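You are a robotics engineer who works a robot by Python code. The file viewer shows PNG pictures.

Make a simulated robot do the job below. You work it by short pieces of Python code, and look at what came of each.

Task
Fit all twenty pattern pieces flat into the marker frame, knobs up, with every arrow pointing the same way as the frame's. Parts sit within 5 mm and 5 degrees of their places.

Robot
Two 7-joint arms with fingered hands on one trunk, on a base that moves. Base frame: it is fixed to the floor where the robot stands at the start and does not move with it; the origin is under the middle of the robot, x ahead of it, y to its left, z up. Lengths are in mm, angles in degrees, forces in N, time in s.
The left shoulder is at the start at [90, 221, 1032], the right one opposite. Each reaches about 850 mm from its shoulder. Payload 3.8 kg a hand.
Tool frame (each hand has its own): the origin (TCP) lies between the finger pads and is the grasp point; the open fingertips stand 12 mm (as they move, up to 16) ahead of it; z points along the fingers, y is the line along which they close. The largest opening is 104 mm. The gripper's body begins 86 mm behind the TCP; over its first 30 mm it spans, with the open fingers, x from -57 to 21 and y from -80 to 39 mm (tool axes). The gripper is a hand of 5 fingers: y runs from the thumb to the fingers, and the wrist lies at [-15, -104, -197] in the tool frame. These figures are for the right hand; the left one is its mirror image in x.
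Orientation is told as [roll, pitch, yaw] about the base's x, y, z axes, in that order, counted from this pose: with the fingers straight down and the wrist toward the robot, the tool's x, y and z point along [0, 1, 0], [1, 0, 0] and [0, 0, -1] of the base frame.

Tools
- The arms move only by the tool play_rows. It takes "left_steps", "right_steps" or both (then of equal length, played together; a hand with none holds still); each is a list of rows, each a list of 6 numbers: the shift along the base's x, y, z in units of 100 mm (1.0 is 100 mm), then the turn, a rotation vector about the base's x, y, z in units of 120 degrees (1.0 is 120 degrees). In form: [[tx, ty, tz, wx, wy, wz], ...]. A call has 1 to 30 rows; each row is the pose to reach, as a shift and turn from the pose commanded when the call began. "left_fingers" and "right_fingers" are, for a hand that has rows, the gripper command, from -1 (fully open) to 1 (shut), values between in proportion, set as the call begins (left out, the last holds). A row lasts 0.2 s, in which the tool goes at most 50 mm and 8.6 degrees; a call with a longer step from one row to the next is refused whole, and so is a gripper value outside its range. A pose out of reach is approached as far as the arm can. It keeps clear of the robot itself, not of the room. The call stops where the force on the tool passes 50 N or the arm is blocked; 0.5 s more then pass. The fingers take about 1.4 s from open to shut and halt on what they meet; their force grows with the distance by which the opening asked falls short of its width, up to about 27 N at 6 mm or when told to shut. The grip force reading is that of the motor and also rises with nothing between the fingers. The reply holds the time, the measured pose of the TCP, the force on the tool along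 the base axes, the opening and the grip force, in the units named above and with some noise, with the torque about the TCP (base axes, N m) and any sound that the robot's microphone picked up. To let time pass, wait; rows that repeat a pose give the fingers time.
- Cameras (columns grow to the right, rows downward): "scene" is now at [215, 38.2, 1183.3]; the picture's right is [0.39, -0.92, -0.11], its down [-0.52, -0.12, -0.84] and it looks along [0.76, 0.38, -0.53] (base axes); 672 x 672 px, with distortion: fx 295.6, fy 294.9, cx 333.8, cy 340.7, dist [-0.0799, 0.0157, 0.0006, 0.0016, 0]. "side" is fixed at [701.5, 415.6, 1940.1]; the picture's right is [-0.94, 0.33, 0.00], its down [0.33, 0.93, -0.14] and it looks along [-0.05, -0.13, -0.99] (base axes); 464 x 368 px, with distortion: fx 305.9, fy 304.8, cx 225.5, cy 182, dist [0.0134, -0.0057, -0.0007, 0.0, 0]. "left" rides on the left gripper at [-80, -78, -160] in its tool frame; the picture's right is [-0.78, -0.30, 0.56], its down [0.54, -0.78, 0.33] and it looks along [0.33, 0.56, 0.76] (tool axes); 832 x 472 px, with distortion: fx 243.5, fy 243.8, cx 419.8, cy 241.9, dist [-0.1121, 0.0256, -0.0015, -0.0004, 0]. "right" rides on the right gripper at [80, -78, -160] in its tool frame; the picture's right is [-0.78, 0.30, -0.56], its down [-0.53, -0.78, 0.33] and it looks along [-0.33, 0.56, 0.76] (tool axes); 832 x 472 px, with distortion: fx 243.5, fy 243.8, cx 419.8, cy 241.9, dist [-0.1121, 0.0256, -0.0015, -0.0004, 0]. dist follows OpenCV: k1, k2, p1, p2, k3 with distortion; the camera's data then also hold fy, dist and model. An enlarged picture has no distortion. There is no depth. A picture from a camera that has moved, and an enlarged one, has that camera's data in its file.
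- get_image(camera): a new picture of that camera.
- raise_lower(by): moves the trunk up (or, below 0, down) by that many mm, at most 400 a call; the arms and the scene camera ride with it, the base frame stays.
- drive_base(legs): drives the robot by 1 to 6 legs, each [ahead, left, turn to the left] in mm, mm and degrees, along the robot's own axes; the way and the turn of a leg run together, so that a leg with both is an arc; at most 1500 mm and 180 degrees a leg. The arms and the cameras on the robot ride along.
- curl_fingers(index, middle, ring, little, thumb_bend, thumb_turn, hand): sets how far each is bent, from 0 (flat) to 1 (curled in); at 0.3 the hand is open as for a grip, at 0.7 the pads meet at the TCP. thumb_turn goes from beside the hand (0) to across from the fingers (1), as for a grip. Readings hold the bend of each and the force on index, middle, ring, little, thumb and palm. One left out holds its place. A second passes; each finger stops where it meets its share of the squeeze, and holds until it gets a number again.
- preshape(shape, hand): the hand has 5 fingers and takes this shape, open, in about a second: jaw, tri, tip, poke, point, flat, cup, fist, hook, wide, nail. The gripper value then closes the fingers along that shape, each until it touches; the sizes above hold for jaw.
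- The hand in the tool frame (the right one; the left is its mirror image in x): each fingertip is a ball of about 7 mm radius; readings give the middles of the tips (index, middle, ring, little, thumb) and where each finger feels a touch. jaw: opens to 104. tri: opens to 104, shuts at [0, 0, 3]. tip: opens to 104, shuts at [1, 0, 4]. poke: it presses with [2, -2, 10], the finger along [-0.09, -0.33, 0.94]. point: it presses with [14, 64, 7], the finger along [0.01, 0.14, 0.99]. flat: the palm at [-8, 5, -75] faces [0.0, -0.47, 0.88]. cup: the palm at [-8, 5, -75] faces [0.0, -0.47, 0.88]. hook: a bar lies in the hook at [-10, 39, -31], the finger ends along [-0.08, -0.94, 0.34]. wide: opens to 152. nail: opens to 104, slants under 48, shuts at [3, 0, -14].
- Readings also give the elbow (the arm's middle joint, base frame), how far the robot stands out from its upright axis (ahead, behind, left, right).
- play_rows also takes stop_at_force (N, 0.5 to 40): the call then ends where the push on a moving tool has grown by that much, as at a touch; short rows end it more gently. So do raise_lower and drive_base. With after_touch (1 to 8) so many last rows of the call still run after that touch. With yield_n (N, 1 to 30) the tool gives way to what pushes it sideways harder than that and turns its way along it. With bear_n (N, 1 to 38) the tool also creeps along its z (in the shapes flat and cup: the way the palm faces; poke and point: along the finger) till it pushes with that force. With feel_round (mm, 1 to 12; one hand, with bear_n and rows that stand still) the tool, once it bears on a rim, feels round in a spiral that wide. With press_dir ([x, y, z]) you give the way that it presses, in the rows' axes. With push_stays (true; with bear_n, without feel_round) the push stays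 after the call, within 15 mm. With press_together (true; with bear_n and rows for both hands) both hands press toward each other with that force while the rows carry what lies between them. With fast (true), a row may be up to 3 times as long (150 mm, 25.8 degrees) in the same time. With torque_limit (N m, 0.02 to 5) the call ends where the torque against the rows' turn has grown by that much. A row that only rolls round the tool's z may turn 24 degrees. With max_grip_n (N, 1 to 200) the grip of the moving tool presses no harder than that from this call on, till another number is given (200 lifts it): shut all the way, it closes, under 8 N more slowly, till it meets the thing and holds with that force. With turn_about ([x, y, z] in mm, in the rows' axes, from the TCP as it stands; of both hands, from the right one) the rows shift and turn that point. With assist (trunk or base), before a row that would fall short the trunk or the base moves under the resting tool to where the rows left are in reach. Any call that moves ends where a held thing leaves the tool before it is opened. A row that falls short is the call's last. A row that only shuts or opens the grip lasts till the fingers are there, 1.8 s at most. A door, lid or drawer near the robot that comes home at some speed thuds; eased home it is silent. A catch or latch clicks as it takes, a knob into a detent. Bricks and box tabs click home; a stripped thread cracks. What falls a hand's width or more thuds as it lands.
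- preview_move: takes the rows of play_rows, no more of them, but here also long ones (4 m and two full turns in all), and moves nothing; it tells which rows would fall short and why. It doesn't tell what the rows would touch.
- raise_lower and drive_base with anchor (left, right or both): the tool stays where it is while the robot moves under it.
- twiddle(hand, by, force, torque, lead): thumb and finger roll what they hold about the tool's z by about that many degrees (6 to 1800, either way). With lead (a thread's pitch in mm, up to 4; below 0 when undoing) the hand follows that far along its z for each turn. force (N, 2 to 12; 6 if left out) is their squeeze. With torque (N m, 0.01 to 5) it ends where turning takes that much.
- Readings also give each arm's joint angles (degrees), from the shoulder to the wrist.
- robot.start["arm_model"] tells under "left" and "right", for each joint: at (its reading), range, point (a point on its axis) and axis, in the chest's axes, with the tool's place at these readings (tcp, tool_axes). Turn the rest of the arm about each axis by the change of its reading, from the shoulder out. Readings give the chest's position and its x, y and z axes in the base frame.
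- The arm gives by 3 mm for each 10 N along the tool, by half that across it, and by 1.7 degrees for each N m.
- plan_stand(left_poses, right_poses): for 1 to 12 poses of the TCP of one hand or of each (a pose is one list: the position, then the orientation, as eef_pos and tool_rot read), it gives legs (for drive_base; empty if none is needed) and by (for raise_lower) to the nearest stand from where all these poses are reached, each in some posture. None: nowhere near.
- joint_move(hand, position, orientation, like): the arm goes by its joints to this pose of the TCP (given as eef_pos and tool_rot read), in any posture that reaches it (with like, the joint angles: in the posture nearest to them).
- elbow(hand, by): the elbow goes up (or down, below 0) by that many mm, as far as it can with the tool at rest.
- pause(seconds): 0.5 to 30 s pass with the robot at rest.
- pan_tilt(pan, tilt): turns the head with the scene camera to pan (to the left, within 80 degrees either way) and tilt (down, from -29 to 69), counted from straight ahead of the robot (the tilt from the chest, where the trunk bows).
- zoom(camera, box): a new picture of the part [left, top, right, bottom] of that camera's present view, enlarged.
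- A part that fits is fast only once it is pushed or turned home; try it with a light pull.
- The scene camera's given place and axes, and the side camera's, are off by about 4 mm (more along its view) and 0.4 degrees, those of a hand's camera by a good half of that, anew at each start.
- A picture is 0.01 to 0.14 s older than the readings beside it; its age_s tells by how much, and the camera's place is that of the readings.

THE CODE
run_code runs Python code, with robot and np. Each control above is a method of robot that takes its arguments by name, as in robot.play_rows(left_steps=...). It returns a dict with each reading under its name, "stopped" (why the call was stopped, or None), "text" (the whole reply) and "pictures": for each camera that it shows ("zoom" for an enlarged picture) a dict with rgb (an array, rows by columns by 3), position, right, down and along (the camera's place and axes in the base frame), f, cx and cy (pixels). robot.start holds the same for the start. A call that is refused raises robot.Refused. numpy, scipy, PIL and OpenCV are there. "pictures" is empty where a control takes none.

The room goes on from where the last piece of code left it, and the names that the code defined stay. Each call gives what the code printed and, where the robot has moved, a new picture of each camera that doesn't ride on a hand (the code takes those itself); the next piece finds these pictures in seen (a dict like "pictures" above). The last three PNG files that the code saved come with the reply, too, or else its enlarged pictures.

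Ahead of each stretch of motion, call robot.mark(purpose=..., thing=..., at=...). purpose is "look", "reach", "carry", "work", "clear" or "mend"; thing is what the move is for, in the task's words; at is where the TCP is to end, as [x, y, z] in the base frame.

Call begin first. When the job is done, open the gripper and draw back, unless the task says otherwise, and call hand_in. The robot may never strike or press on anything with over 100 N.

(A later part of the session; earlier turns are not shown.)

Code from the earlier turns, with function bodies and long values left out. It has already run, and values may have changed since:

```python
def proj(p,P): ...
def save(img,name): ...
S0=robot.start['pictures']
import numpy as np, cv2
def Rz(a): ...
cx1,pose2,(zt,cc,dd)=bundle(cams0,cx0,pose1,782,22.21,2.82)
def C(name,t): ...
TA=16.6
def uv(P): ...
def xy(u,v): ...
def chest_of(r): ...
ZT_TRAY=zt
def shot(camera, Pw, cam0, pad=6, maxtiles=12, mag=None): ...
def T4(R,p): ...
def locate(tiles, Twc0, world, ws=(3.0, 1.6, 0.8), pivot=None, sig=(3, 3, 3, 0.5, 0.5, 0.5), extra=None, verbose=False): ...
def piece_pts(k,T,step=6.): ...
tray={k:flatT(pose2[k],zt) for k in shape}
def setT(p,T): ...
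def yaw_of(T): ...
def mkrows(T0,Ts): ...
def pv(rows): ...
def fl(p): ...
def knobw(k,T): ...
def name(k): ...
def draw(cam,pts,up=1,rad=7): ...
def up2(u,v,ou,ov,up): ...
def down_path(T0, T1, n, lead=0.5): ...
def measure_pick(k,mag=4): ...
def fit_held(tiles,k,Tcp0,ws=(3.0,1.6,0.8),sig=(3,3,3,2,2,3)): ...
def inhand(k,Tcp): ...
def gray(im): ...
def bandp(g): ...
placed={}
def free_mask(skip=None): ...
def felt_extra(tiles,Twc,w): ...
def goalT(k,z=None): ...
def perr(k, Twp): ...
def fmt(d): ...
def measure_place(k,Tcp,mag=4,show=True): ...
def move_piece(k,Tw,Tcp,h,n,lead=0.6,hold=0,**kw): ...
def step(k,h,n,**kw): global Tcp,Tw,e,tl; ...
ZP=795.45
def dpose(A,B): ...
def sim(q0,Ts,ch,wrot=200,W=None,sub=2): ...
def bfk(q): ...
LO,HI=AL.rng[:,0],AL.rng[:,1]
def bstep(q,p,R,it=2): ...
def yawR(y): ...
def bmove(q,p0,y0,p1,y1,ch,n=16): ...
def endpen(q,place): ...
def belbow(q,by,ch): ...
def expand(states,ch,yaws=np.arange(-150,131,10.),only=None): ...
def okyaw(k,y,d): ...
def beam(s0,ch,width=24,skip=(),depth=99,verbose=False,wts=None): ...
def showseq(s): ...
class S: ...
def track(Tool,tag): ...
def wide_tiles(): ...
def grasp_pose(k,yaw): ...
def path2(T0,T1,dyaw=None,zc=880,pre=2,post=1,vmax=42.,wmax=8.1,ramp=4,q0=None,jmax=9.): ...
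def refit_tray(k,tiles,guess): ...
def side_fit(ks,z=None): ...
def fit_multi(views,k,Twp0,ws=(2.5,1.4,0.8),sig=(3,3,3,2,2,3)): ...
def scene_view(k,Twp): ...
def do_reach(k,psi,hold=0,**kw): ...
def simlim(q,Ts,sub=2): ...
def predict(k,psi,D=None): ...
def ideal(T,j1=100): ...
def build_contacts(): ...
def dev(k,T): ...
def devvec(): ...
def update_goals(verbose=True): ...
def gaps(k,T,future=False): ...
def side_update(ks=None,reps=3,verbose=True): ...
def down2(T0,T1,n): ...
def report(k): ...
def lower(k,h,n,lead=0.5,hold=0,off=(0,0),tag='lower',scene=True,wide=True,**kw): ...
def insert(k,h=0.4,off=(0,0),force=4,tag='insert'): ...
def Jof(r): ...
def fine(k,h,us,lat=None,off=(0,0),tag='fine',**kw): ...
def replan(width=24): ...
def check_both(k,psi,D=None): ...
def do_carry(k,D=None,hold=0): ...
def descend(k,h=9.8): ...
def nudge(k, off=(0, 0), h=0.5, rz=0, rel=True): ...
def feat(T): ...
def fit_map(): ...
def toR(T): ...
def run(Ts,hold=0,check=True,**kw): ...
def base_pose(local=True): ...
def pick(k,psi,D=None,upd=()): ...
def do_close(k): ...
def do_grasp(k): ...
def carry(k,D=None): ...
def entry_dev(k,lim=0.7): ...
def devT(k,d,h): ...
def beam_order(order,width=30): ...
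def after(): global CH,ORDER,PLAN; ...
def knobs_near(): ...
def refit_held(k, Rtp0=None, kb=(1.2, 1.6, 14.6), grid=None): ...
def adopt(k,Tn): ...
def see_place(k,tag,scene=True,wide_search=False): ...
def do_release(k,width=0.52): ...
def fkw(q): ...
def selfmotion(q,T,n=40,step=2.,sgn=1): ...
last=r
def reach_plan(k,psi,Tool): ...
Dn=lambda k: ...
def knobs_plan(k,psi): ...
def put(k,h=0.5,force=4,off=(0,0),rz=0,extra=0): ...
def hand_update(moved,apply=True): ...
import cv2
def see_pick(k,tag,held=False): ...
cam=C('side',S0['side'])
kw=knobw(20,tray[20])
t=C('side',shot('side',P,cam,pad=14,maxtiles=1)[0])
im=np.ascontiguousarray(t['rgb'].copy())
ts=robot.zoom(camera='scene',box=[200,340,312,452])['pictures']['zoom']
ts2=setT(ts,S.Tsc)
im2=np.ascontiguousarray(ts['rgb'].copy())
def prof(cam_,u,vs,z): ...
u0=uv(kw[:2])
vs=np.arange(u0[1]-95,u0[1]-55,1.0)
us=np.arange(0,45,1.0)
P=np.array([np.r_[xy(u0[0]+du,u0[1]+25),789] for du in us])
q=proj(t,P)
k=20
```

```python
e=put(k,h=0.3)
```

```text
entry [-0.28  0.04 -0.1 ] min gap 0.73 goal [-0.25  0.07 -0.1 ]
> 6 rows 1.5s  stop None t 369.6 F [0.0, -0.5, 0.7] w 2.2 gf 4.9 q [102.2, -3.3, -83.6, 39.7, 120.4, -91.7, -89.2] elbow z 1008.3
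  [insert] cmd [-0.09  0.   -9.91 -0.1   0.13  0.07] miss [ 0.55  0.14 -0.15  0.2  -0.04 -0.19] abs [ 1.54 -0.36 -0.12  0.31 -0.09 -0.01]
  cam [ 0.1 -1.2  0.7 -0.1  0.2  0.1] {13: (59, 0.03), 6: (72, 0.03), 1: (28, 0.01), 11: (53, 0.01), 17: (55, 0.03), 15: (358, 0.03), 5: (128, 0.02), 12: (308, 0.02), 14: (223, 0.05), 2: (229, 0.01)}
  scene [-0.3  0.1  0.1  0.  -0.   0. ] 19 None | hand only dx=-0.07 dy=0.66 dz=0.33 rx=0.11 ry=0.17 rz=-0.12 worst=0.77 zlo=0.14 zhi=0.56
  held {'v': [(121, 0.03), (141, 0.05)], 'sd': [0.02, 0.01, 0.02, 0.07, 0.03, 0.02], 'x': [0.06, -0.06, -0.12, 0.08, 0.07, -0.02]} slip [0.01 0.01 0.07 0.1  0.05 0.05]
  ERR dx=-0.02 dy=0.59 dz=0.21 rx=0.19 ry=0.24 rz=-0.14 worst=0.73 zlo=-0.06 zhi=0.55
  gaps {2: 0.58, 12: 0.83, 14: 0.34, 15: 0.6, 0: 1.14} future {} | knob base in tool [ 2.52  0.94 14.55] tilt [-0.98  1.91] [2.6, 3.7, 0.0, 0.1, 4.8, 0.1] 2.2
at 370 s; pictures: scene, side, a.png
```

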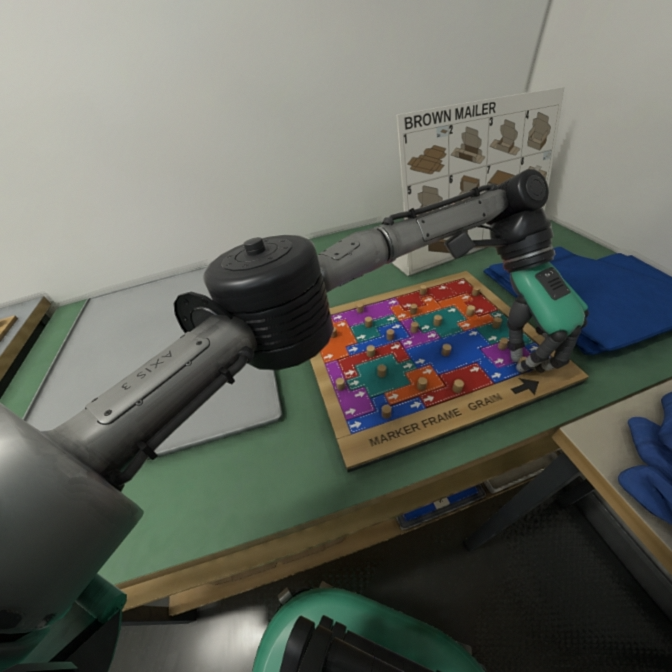

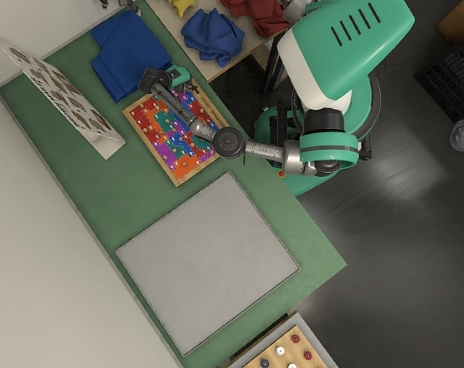

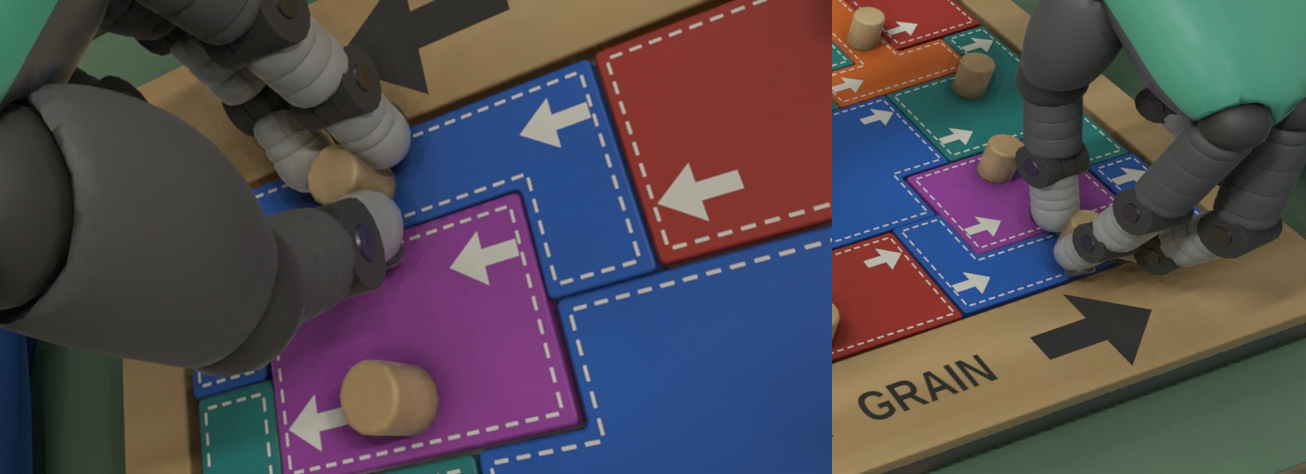

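```python
e=do_release(k,0.55)
assert e['zhi']<0.8 and e['worst']<2.5, e
CH=chest_of(last); B=base_pose(); S.Tool=B
y0=(yaw_of(B)-TA+230)%360-230
Tup=T4(B[:3,:3],B[:3,3]+[0,0,58])
Tend=T4(Rz(-90-y0)@B[:3,:3],np.r_[xy(-270,850),960.]); Tend[:3,:3]=grasp_pose.__globals__['toolT'](Tend[:3,3],TA-90)[:3,:3] if False else Tend[:3,:3]
T2=path2(Tup,Tend,dyaw=-90-y0,zc=960,pre=0,post=0,q0=last['left_joint angles'])
Q,E,Z=simlim(last['left_joint angles'],[Tup]+T2); print(len(T2),Q[-1].round(0),np.minimum(Q-LO,HI-Q).min(0).round(0),E.max().round(2),Z.min().round(0),Tend[:3,3].round(0))
print(pv(mkrows(S.Tool,[Tup]+T2)))
```

```text
> 1 rows 1.7s  stop None t 371.3 F [0.3, -0.1, 1.2] w 21.1 gf 0.0 q [102.1, -3.4, -83.6, 39.5, 120.3, -91.8, -89.3] elbow z 1008.3
  [release] cmd [0. 0. 0. 0. 0. 0.] miss [ 0.11  0.09 -0.89 -0.02 -0.03 -0.  ] abs [ 1.65 -0.27 -1.01  0.3  -0.11 -0.02]
  cam [-0.  -1.   0.3 -0.1  0.1  0.1] {13: (59, 0.03), 6: (72, 0.03), 1: (26, 0.01), 11: (53, 0.01), 17: (55, 0.03), 15: (355, 0.04), 5: (128, 0.02), 12: (307, 0.02), 14: (209, 0.05), 2: (206, 0.02)}
  scene [-0. -0. -0.  0. -0.  0.] 19 None | hand only dx=-0.16 dy=0.51 dz=0.1 rx=-0.14 ry=0.07 rz=-0.1 worst=0.61 zlo=-0.05 zhi=0.2
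  held {'v': [(149, 0.02), (187, 0.03)], 'sd': [0.02, 0.01, 0.02, 0.06, 0.02, 0.02], 'x': [0.1, -0.06, -0.14, 0.09, -0.13, 0.04]} slip [ 0.   -0.28  0.64 -0.27 -0.27  0.08]
  ERR dx=-0.06 dy=0.44 dz=-0.04 rx=-0.06 ry=-0.06 rz=-0.07 worst=0.51 zlo=-0.13 zhi=0.02
21 [110. 104. -71.  90. 125. -94. -58.] [57. 19. 66. 37. 36. 18. 86.] 0.02 1032.0 [737. 502. 960.]
(True, 'every row is in reach')
at 371 s; pictures: scene, side, a.png
```

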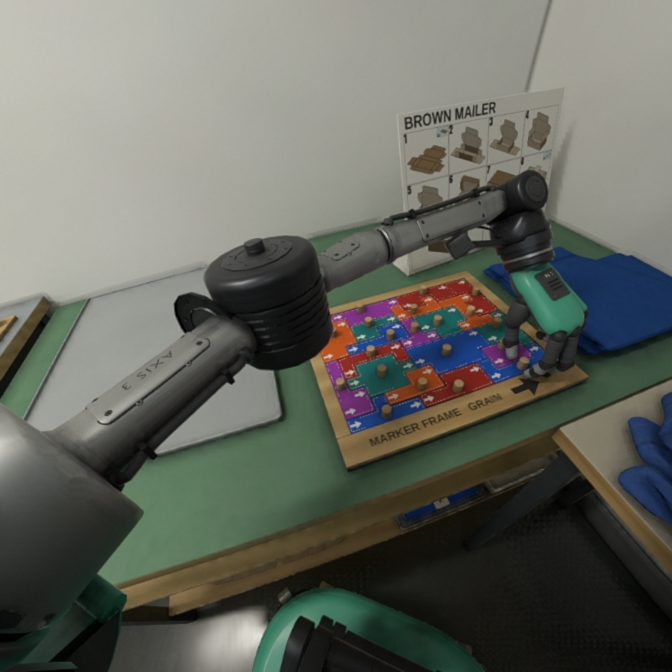

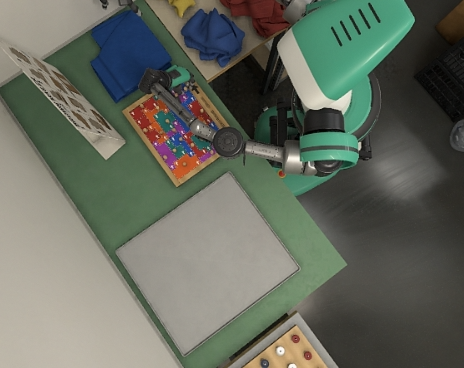

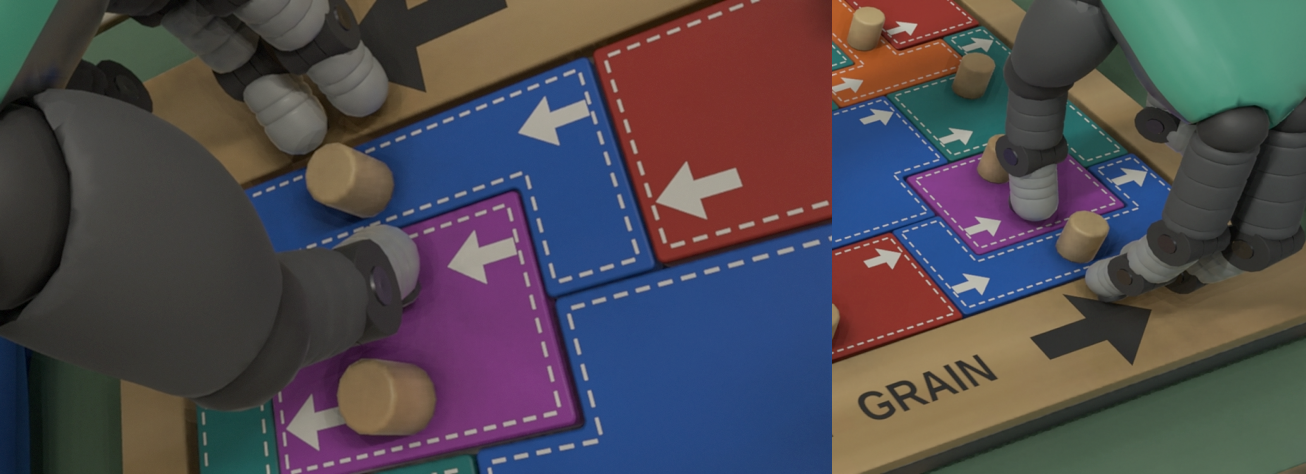

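```python
robot.mark(purpose='clear',thing='marker frame',at=fl(Tend[:3,3]))
Ts=[T4(B[:3,:3],B[:3,3]+[0,0,h]) for h in (7,23,42,58)]
run(Ts,check=False); S.Tool=Ts[-1]
run(T2,left_fingers=-1); S.Tool=T2[-1]
print(last['left_eef_pos'],last['left_gripper_width'],last['right_eef_pos'],last['right_gripper_width'])
```

```text
> 4 rows 1.2s  stop None t 372.5 F [1.4, 0.0, 0.7] w 21.1 gf 0.0 q [108.7, -3.3, -84.1, 39.7, 125.3, -95.0, -86.4] elbow z 1036.5
> 21 rows 4.6s  stop None t 377.1 F [0.1, 0.6, -0.4] w 99.1 gf 0.0 q [115.8, 103.3, -76.0, 90.3, 123.5, -94.7, -57.2] elbow z 1027.7
[736.6, 500.5, 962.4] 99.1 [785.5, -363.6, 1006.9] 103.7
at 377 s; pictures: scene, side
```

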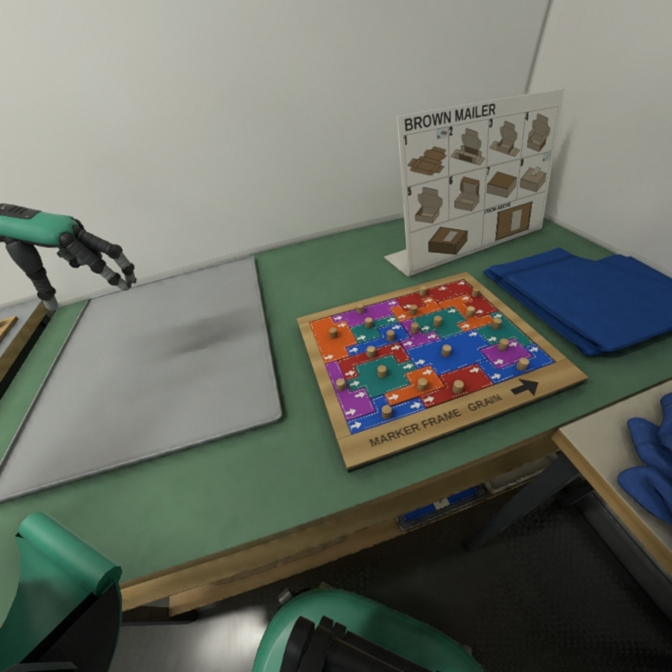

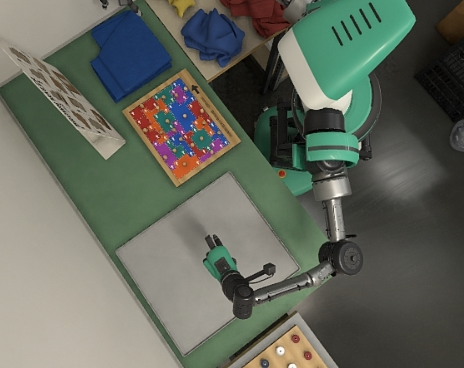

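```python
T_=side_update(sorted(placed),reps=3,verbose=False)
boxes=[[x,y,x+130,y+130] for x in (295,370,445) for y in (270,325)]
ts=[robot.zoom(camera='scene',box=b)['pictures']['zoom'] for b in boxes]
Tsc,x,info=locate(ts,S.Tsc,placed,pivot=placed[17][:3,3],sig=(3,3,3,.3,.3,.3),ws=(4,2,1.0)); print(x.round(2))
sd=C('side',S0['side']); Tsd=T4(np.c_[sd['right'],sd['down'],sd['along']],sd['position'])
worst=0
for j in sorted(placed):
    T,inf=fit_multi([(T_,Tsd,0.12,0.9),(ts,Tsc,0.12,1.1)],j,placed[j])
    P=piece_pts(j,T); P0=piece_pts(j,devT(j,np.zeros(3),0)); w=np.linalg.norm((P-P0)[:,:2],axis=1).max(); worst=max(worst,w)
    print('%2d'%j,'dev',dev(j,placed[j]).round(2),'edge off %.2f'%w,'z %.2f..%.2f'%(P[:,2].min()-ZP,P[:,2].max()-ZP),'tilt %.2f'%np.degrees(np.arccos(T[2,2])),inf['v'])
print('worst',round(worst,2),len(placed))
a=robot.zoom(camera='scene',box=[290,220,595,525])['pictures']['zoom']; save(a['rgb'],'a.png')
b=robot.zoom(camera='side',box=[105,62,262,192])['pictures']['zoom']; save(cv2.resize(b['rgb'],None,fx=2,fy=2,interpolation=cv2.INTER_CUBIC),'b.png')
f=robot.get_image(camera='side')['pictures']['side']['rgb']; save(np.hstack([S0['side']['rgb'],f]),'c.png')
```

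```text
[-0.27  0.38  2.33 -0.01 -0.09 -0.  ]
 1 dev [-0.43  0.27  0.27] edge off 0.70 z -0.02..0.00 tilt 0.01 [(2547, 0.06), (818, 0.01)]
 2 dev [-0.96 -0.05 -0.36] edge off 1.22 z -0.03..0.00 tilt 0.03 [(1005, 0.04), (505, 0.03)]
 3 dev [0.03 0.02 0.15] edge off 0.15 z -0.09..0.02 tilt 0.11 [(1573, 0.05), (371, 0.01)]
 4 dev [-0.85 -0.15 -0.05] edge off 0.88 z -0.05..0.05 tilt 0.06 [(1749, 0.05), (365, 0.04)]
 5 dev [-0.63  1.1   0.39] edge off 1.55 z -0.01..0.02 tilt 0.02 [(1463, 0.06), (604, 0.01)]
 6 dev [-0.28 -0.25 -0.06] edge off 0.43 z -0.01..-0.01 tilt 0.00 [(1755, 0.04), (628, 0.04)]
 7 dev [-0.19 -0.6  -0.21] edge off 0.85 z -0.01..0.03 tilt 0.02 [(1844, 0.06), (389, 0.03)]
 8 dev [-0.75  0.18  0.31] edge off 0.95 z -0.05..0.03 tilt 0.04 [(1530, 0.05), (451, 0.05)]
 9 dev [-0.78 -0.25  0.14] edge off 0.89 z -0.01..0.01 tilt 0.02 [(2231, 0.06), (751, 0.02)]
10 dev [-0.07  0.21 -0.07] edge off 0.28 z -0.04..0.03 tilt 0.05 [(1533, 0.07), (470, 0.02)]
11 dev [ 0.18  0.19 -0.55] edge off 0.61 z 0.00..0.01 tilt 0.01 [(1892, 0.05), (538, 0.02)]
12 dev [-0.27  0.82 -0.82] edge off 1.77 z 0.02..0.03 tilt 0.01 [(1503, 0.05), (758, 0.02)]
13 dev [-0.05 -0.26 -0.33] edge off 0.56 z -0.07..0.00 tilt 0.04 [(1371, 0.06), (406, 0.01)]
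14 dev [-0.59  0.01 -0.13] edge off 0.64 z -0.01..0.03 tilt 0.03 [(713, 0.05), (396, 0.03)]
15 dev [-0.94  0.52 -0.48] edge off 1.50 z -0.00..0.02 tilt 0.01 [(2703, 0.05), (1121, 0.02)]
16 dev [-0.66 -0.22  0.38] edge off 0.94 z -0.03..0.02 tilt 0.03 [(2570, 0.06), (791, 0.02)]
17 dev [ 0.29 -0.26 -0.35] edge off 0.68 z -0.03..0.04 tilt 0.04 [(2169, 0.05), (524, 0.03)]
18 dev [-0.35 -0.17  0.07] edge off 0.44 z -0.01..0.02 tilt 0.02 [(1750, 0.05), (441, 0.02)]
19 dev [-0.91  0.42  0.22] edge off 1.20 z -0.05..0.01 tilt 0.03 [(1412, 0.05), (528, 0.06)]
20 dev [-0.38  0.47 -0.18] edge off 0.79 z 0.02..0.07 tilt 0.03 [(1082, 0.06), (647, 0.02)]
worst 1.77 20
at 377 s; pictures: a.png, b.png, c.png
```

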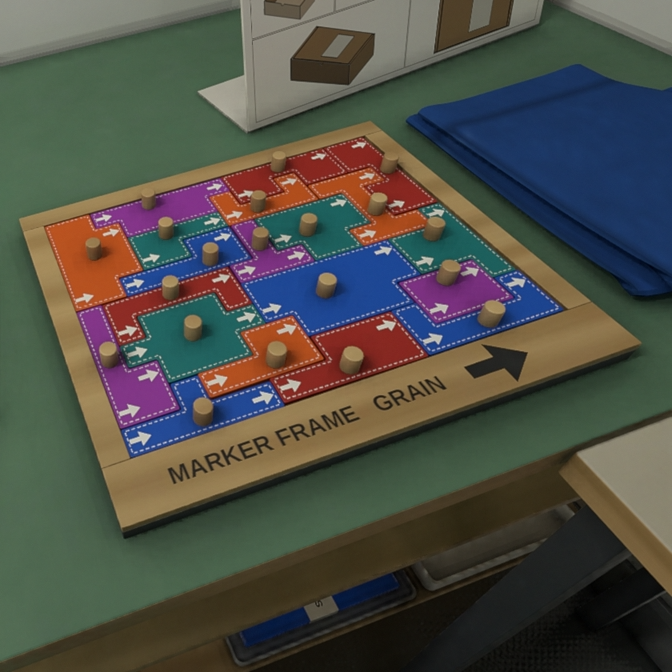

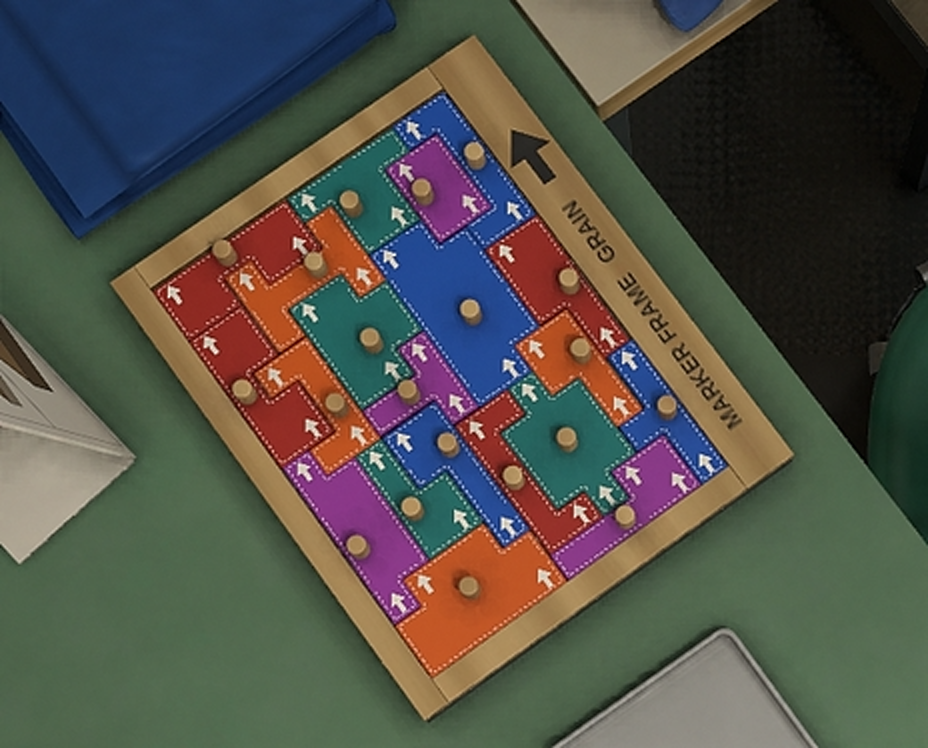

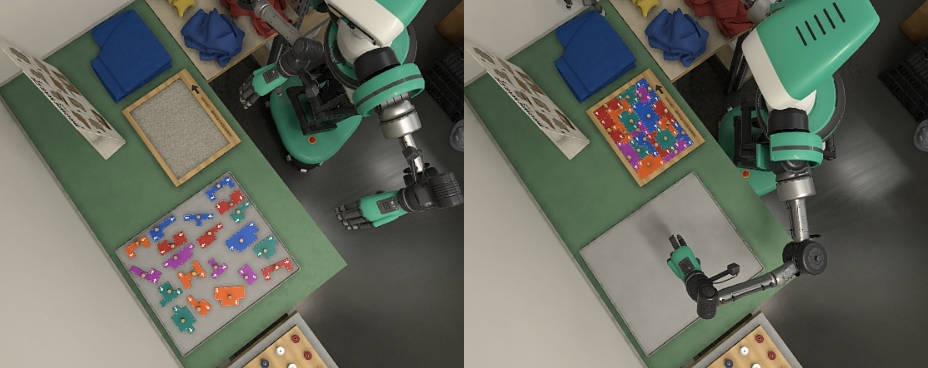

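Request:
hand_in()

```text
Handed in.
```

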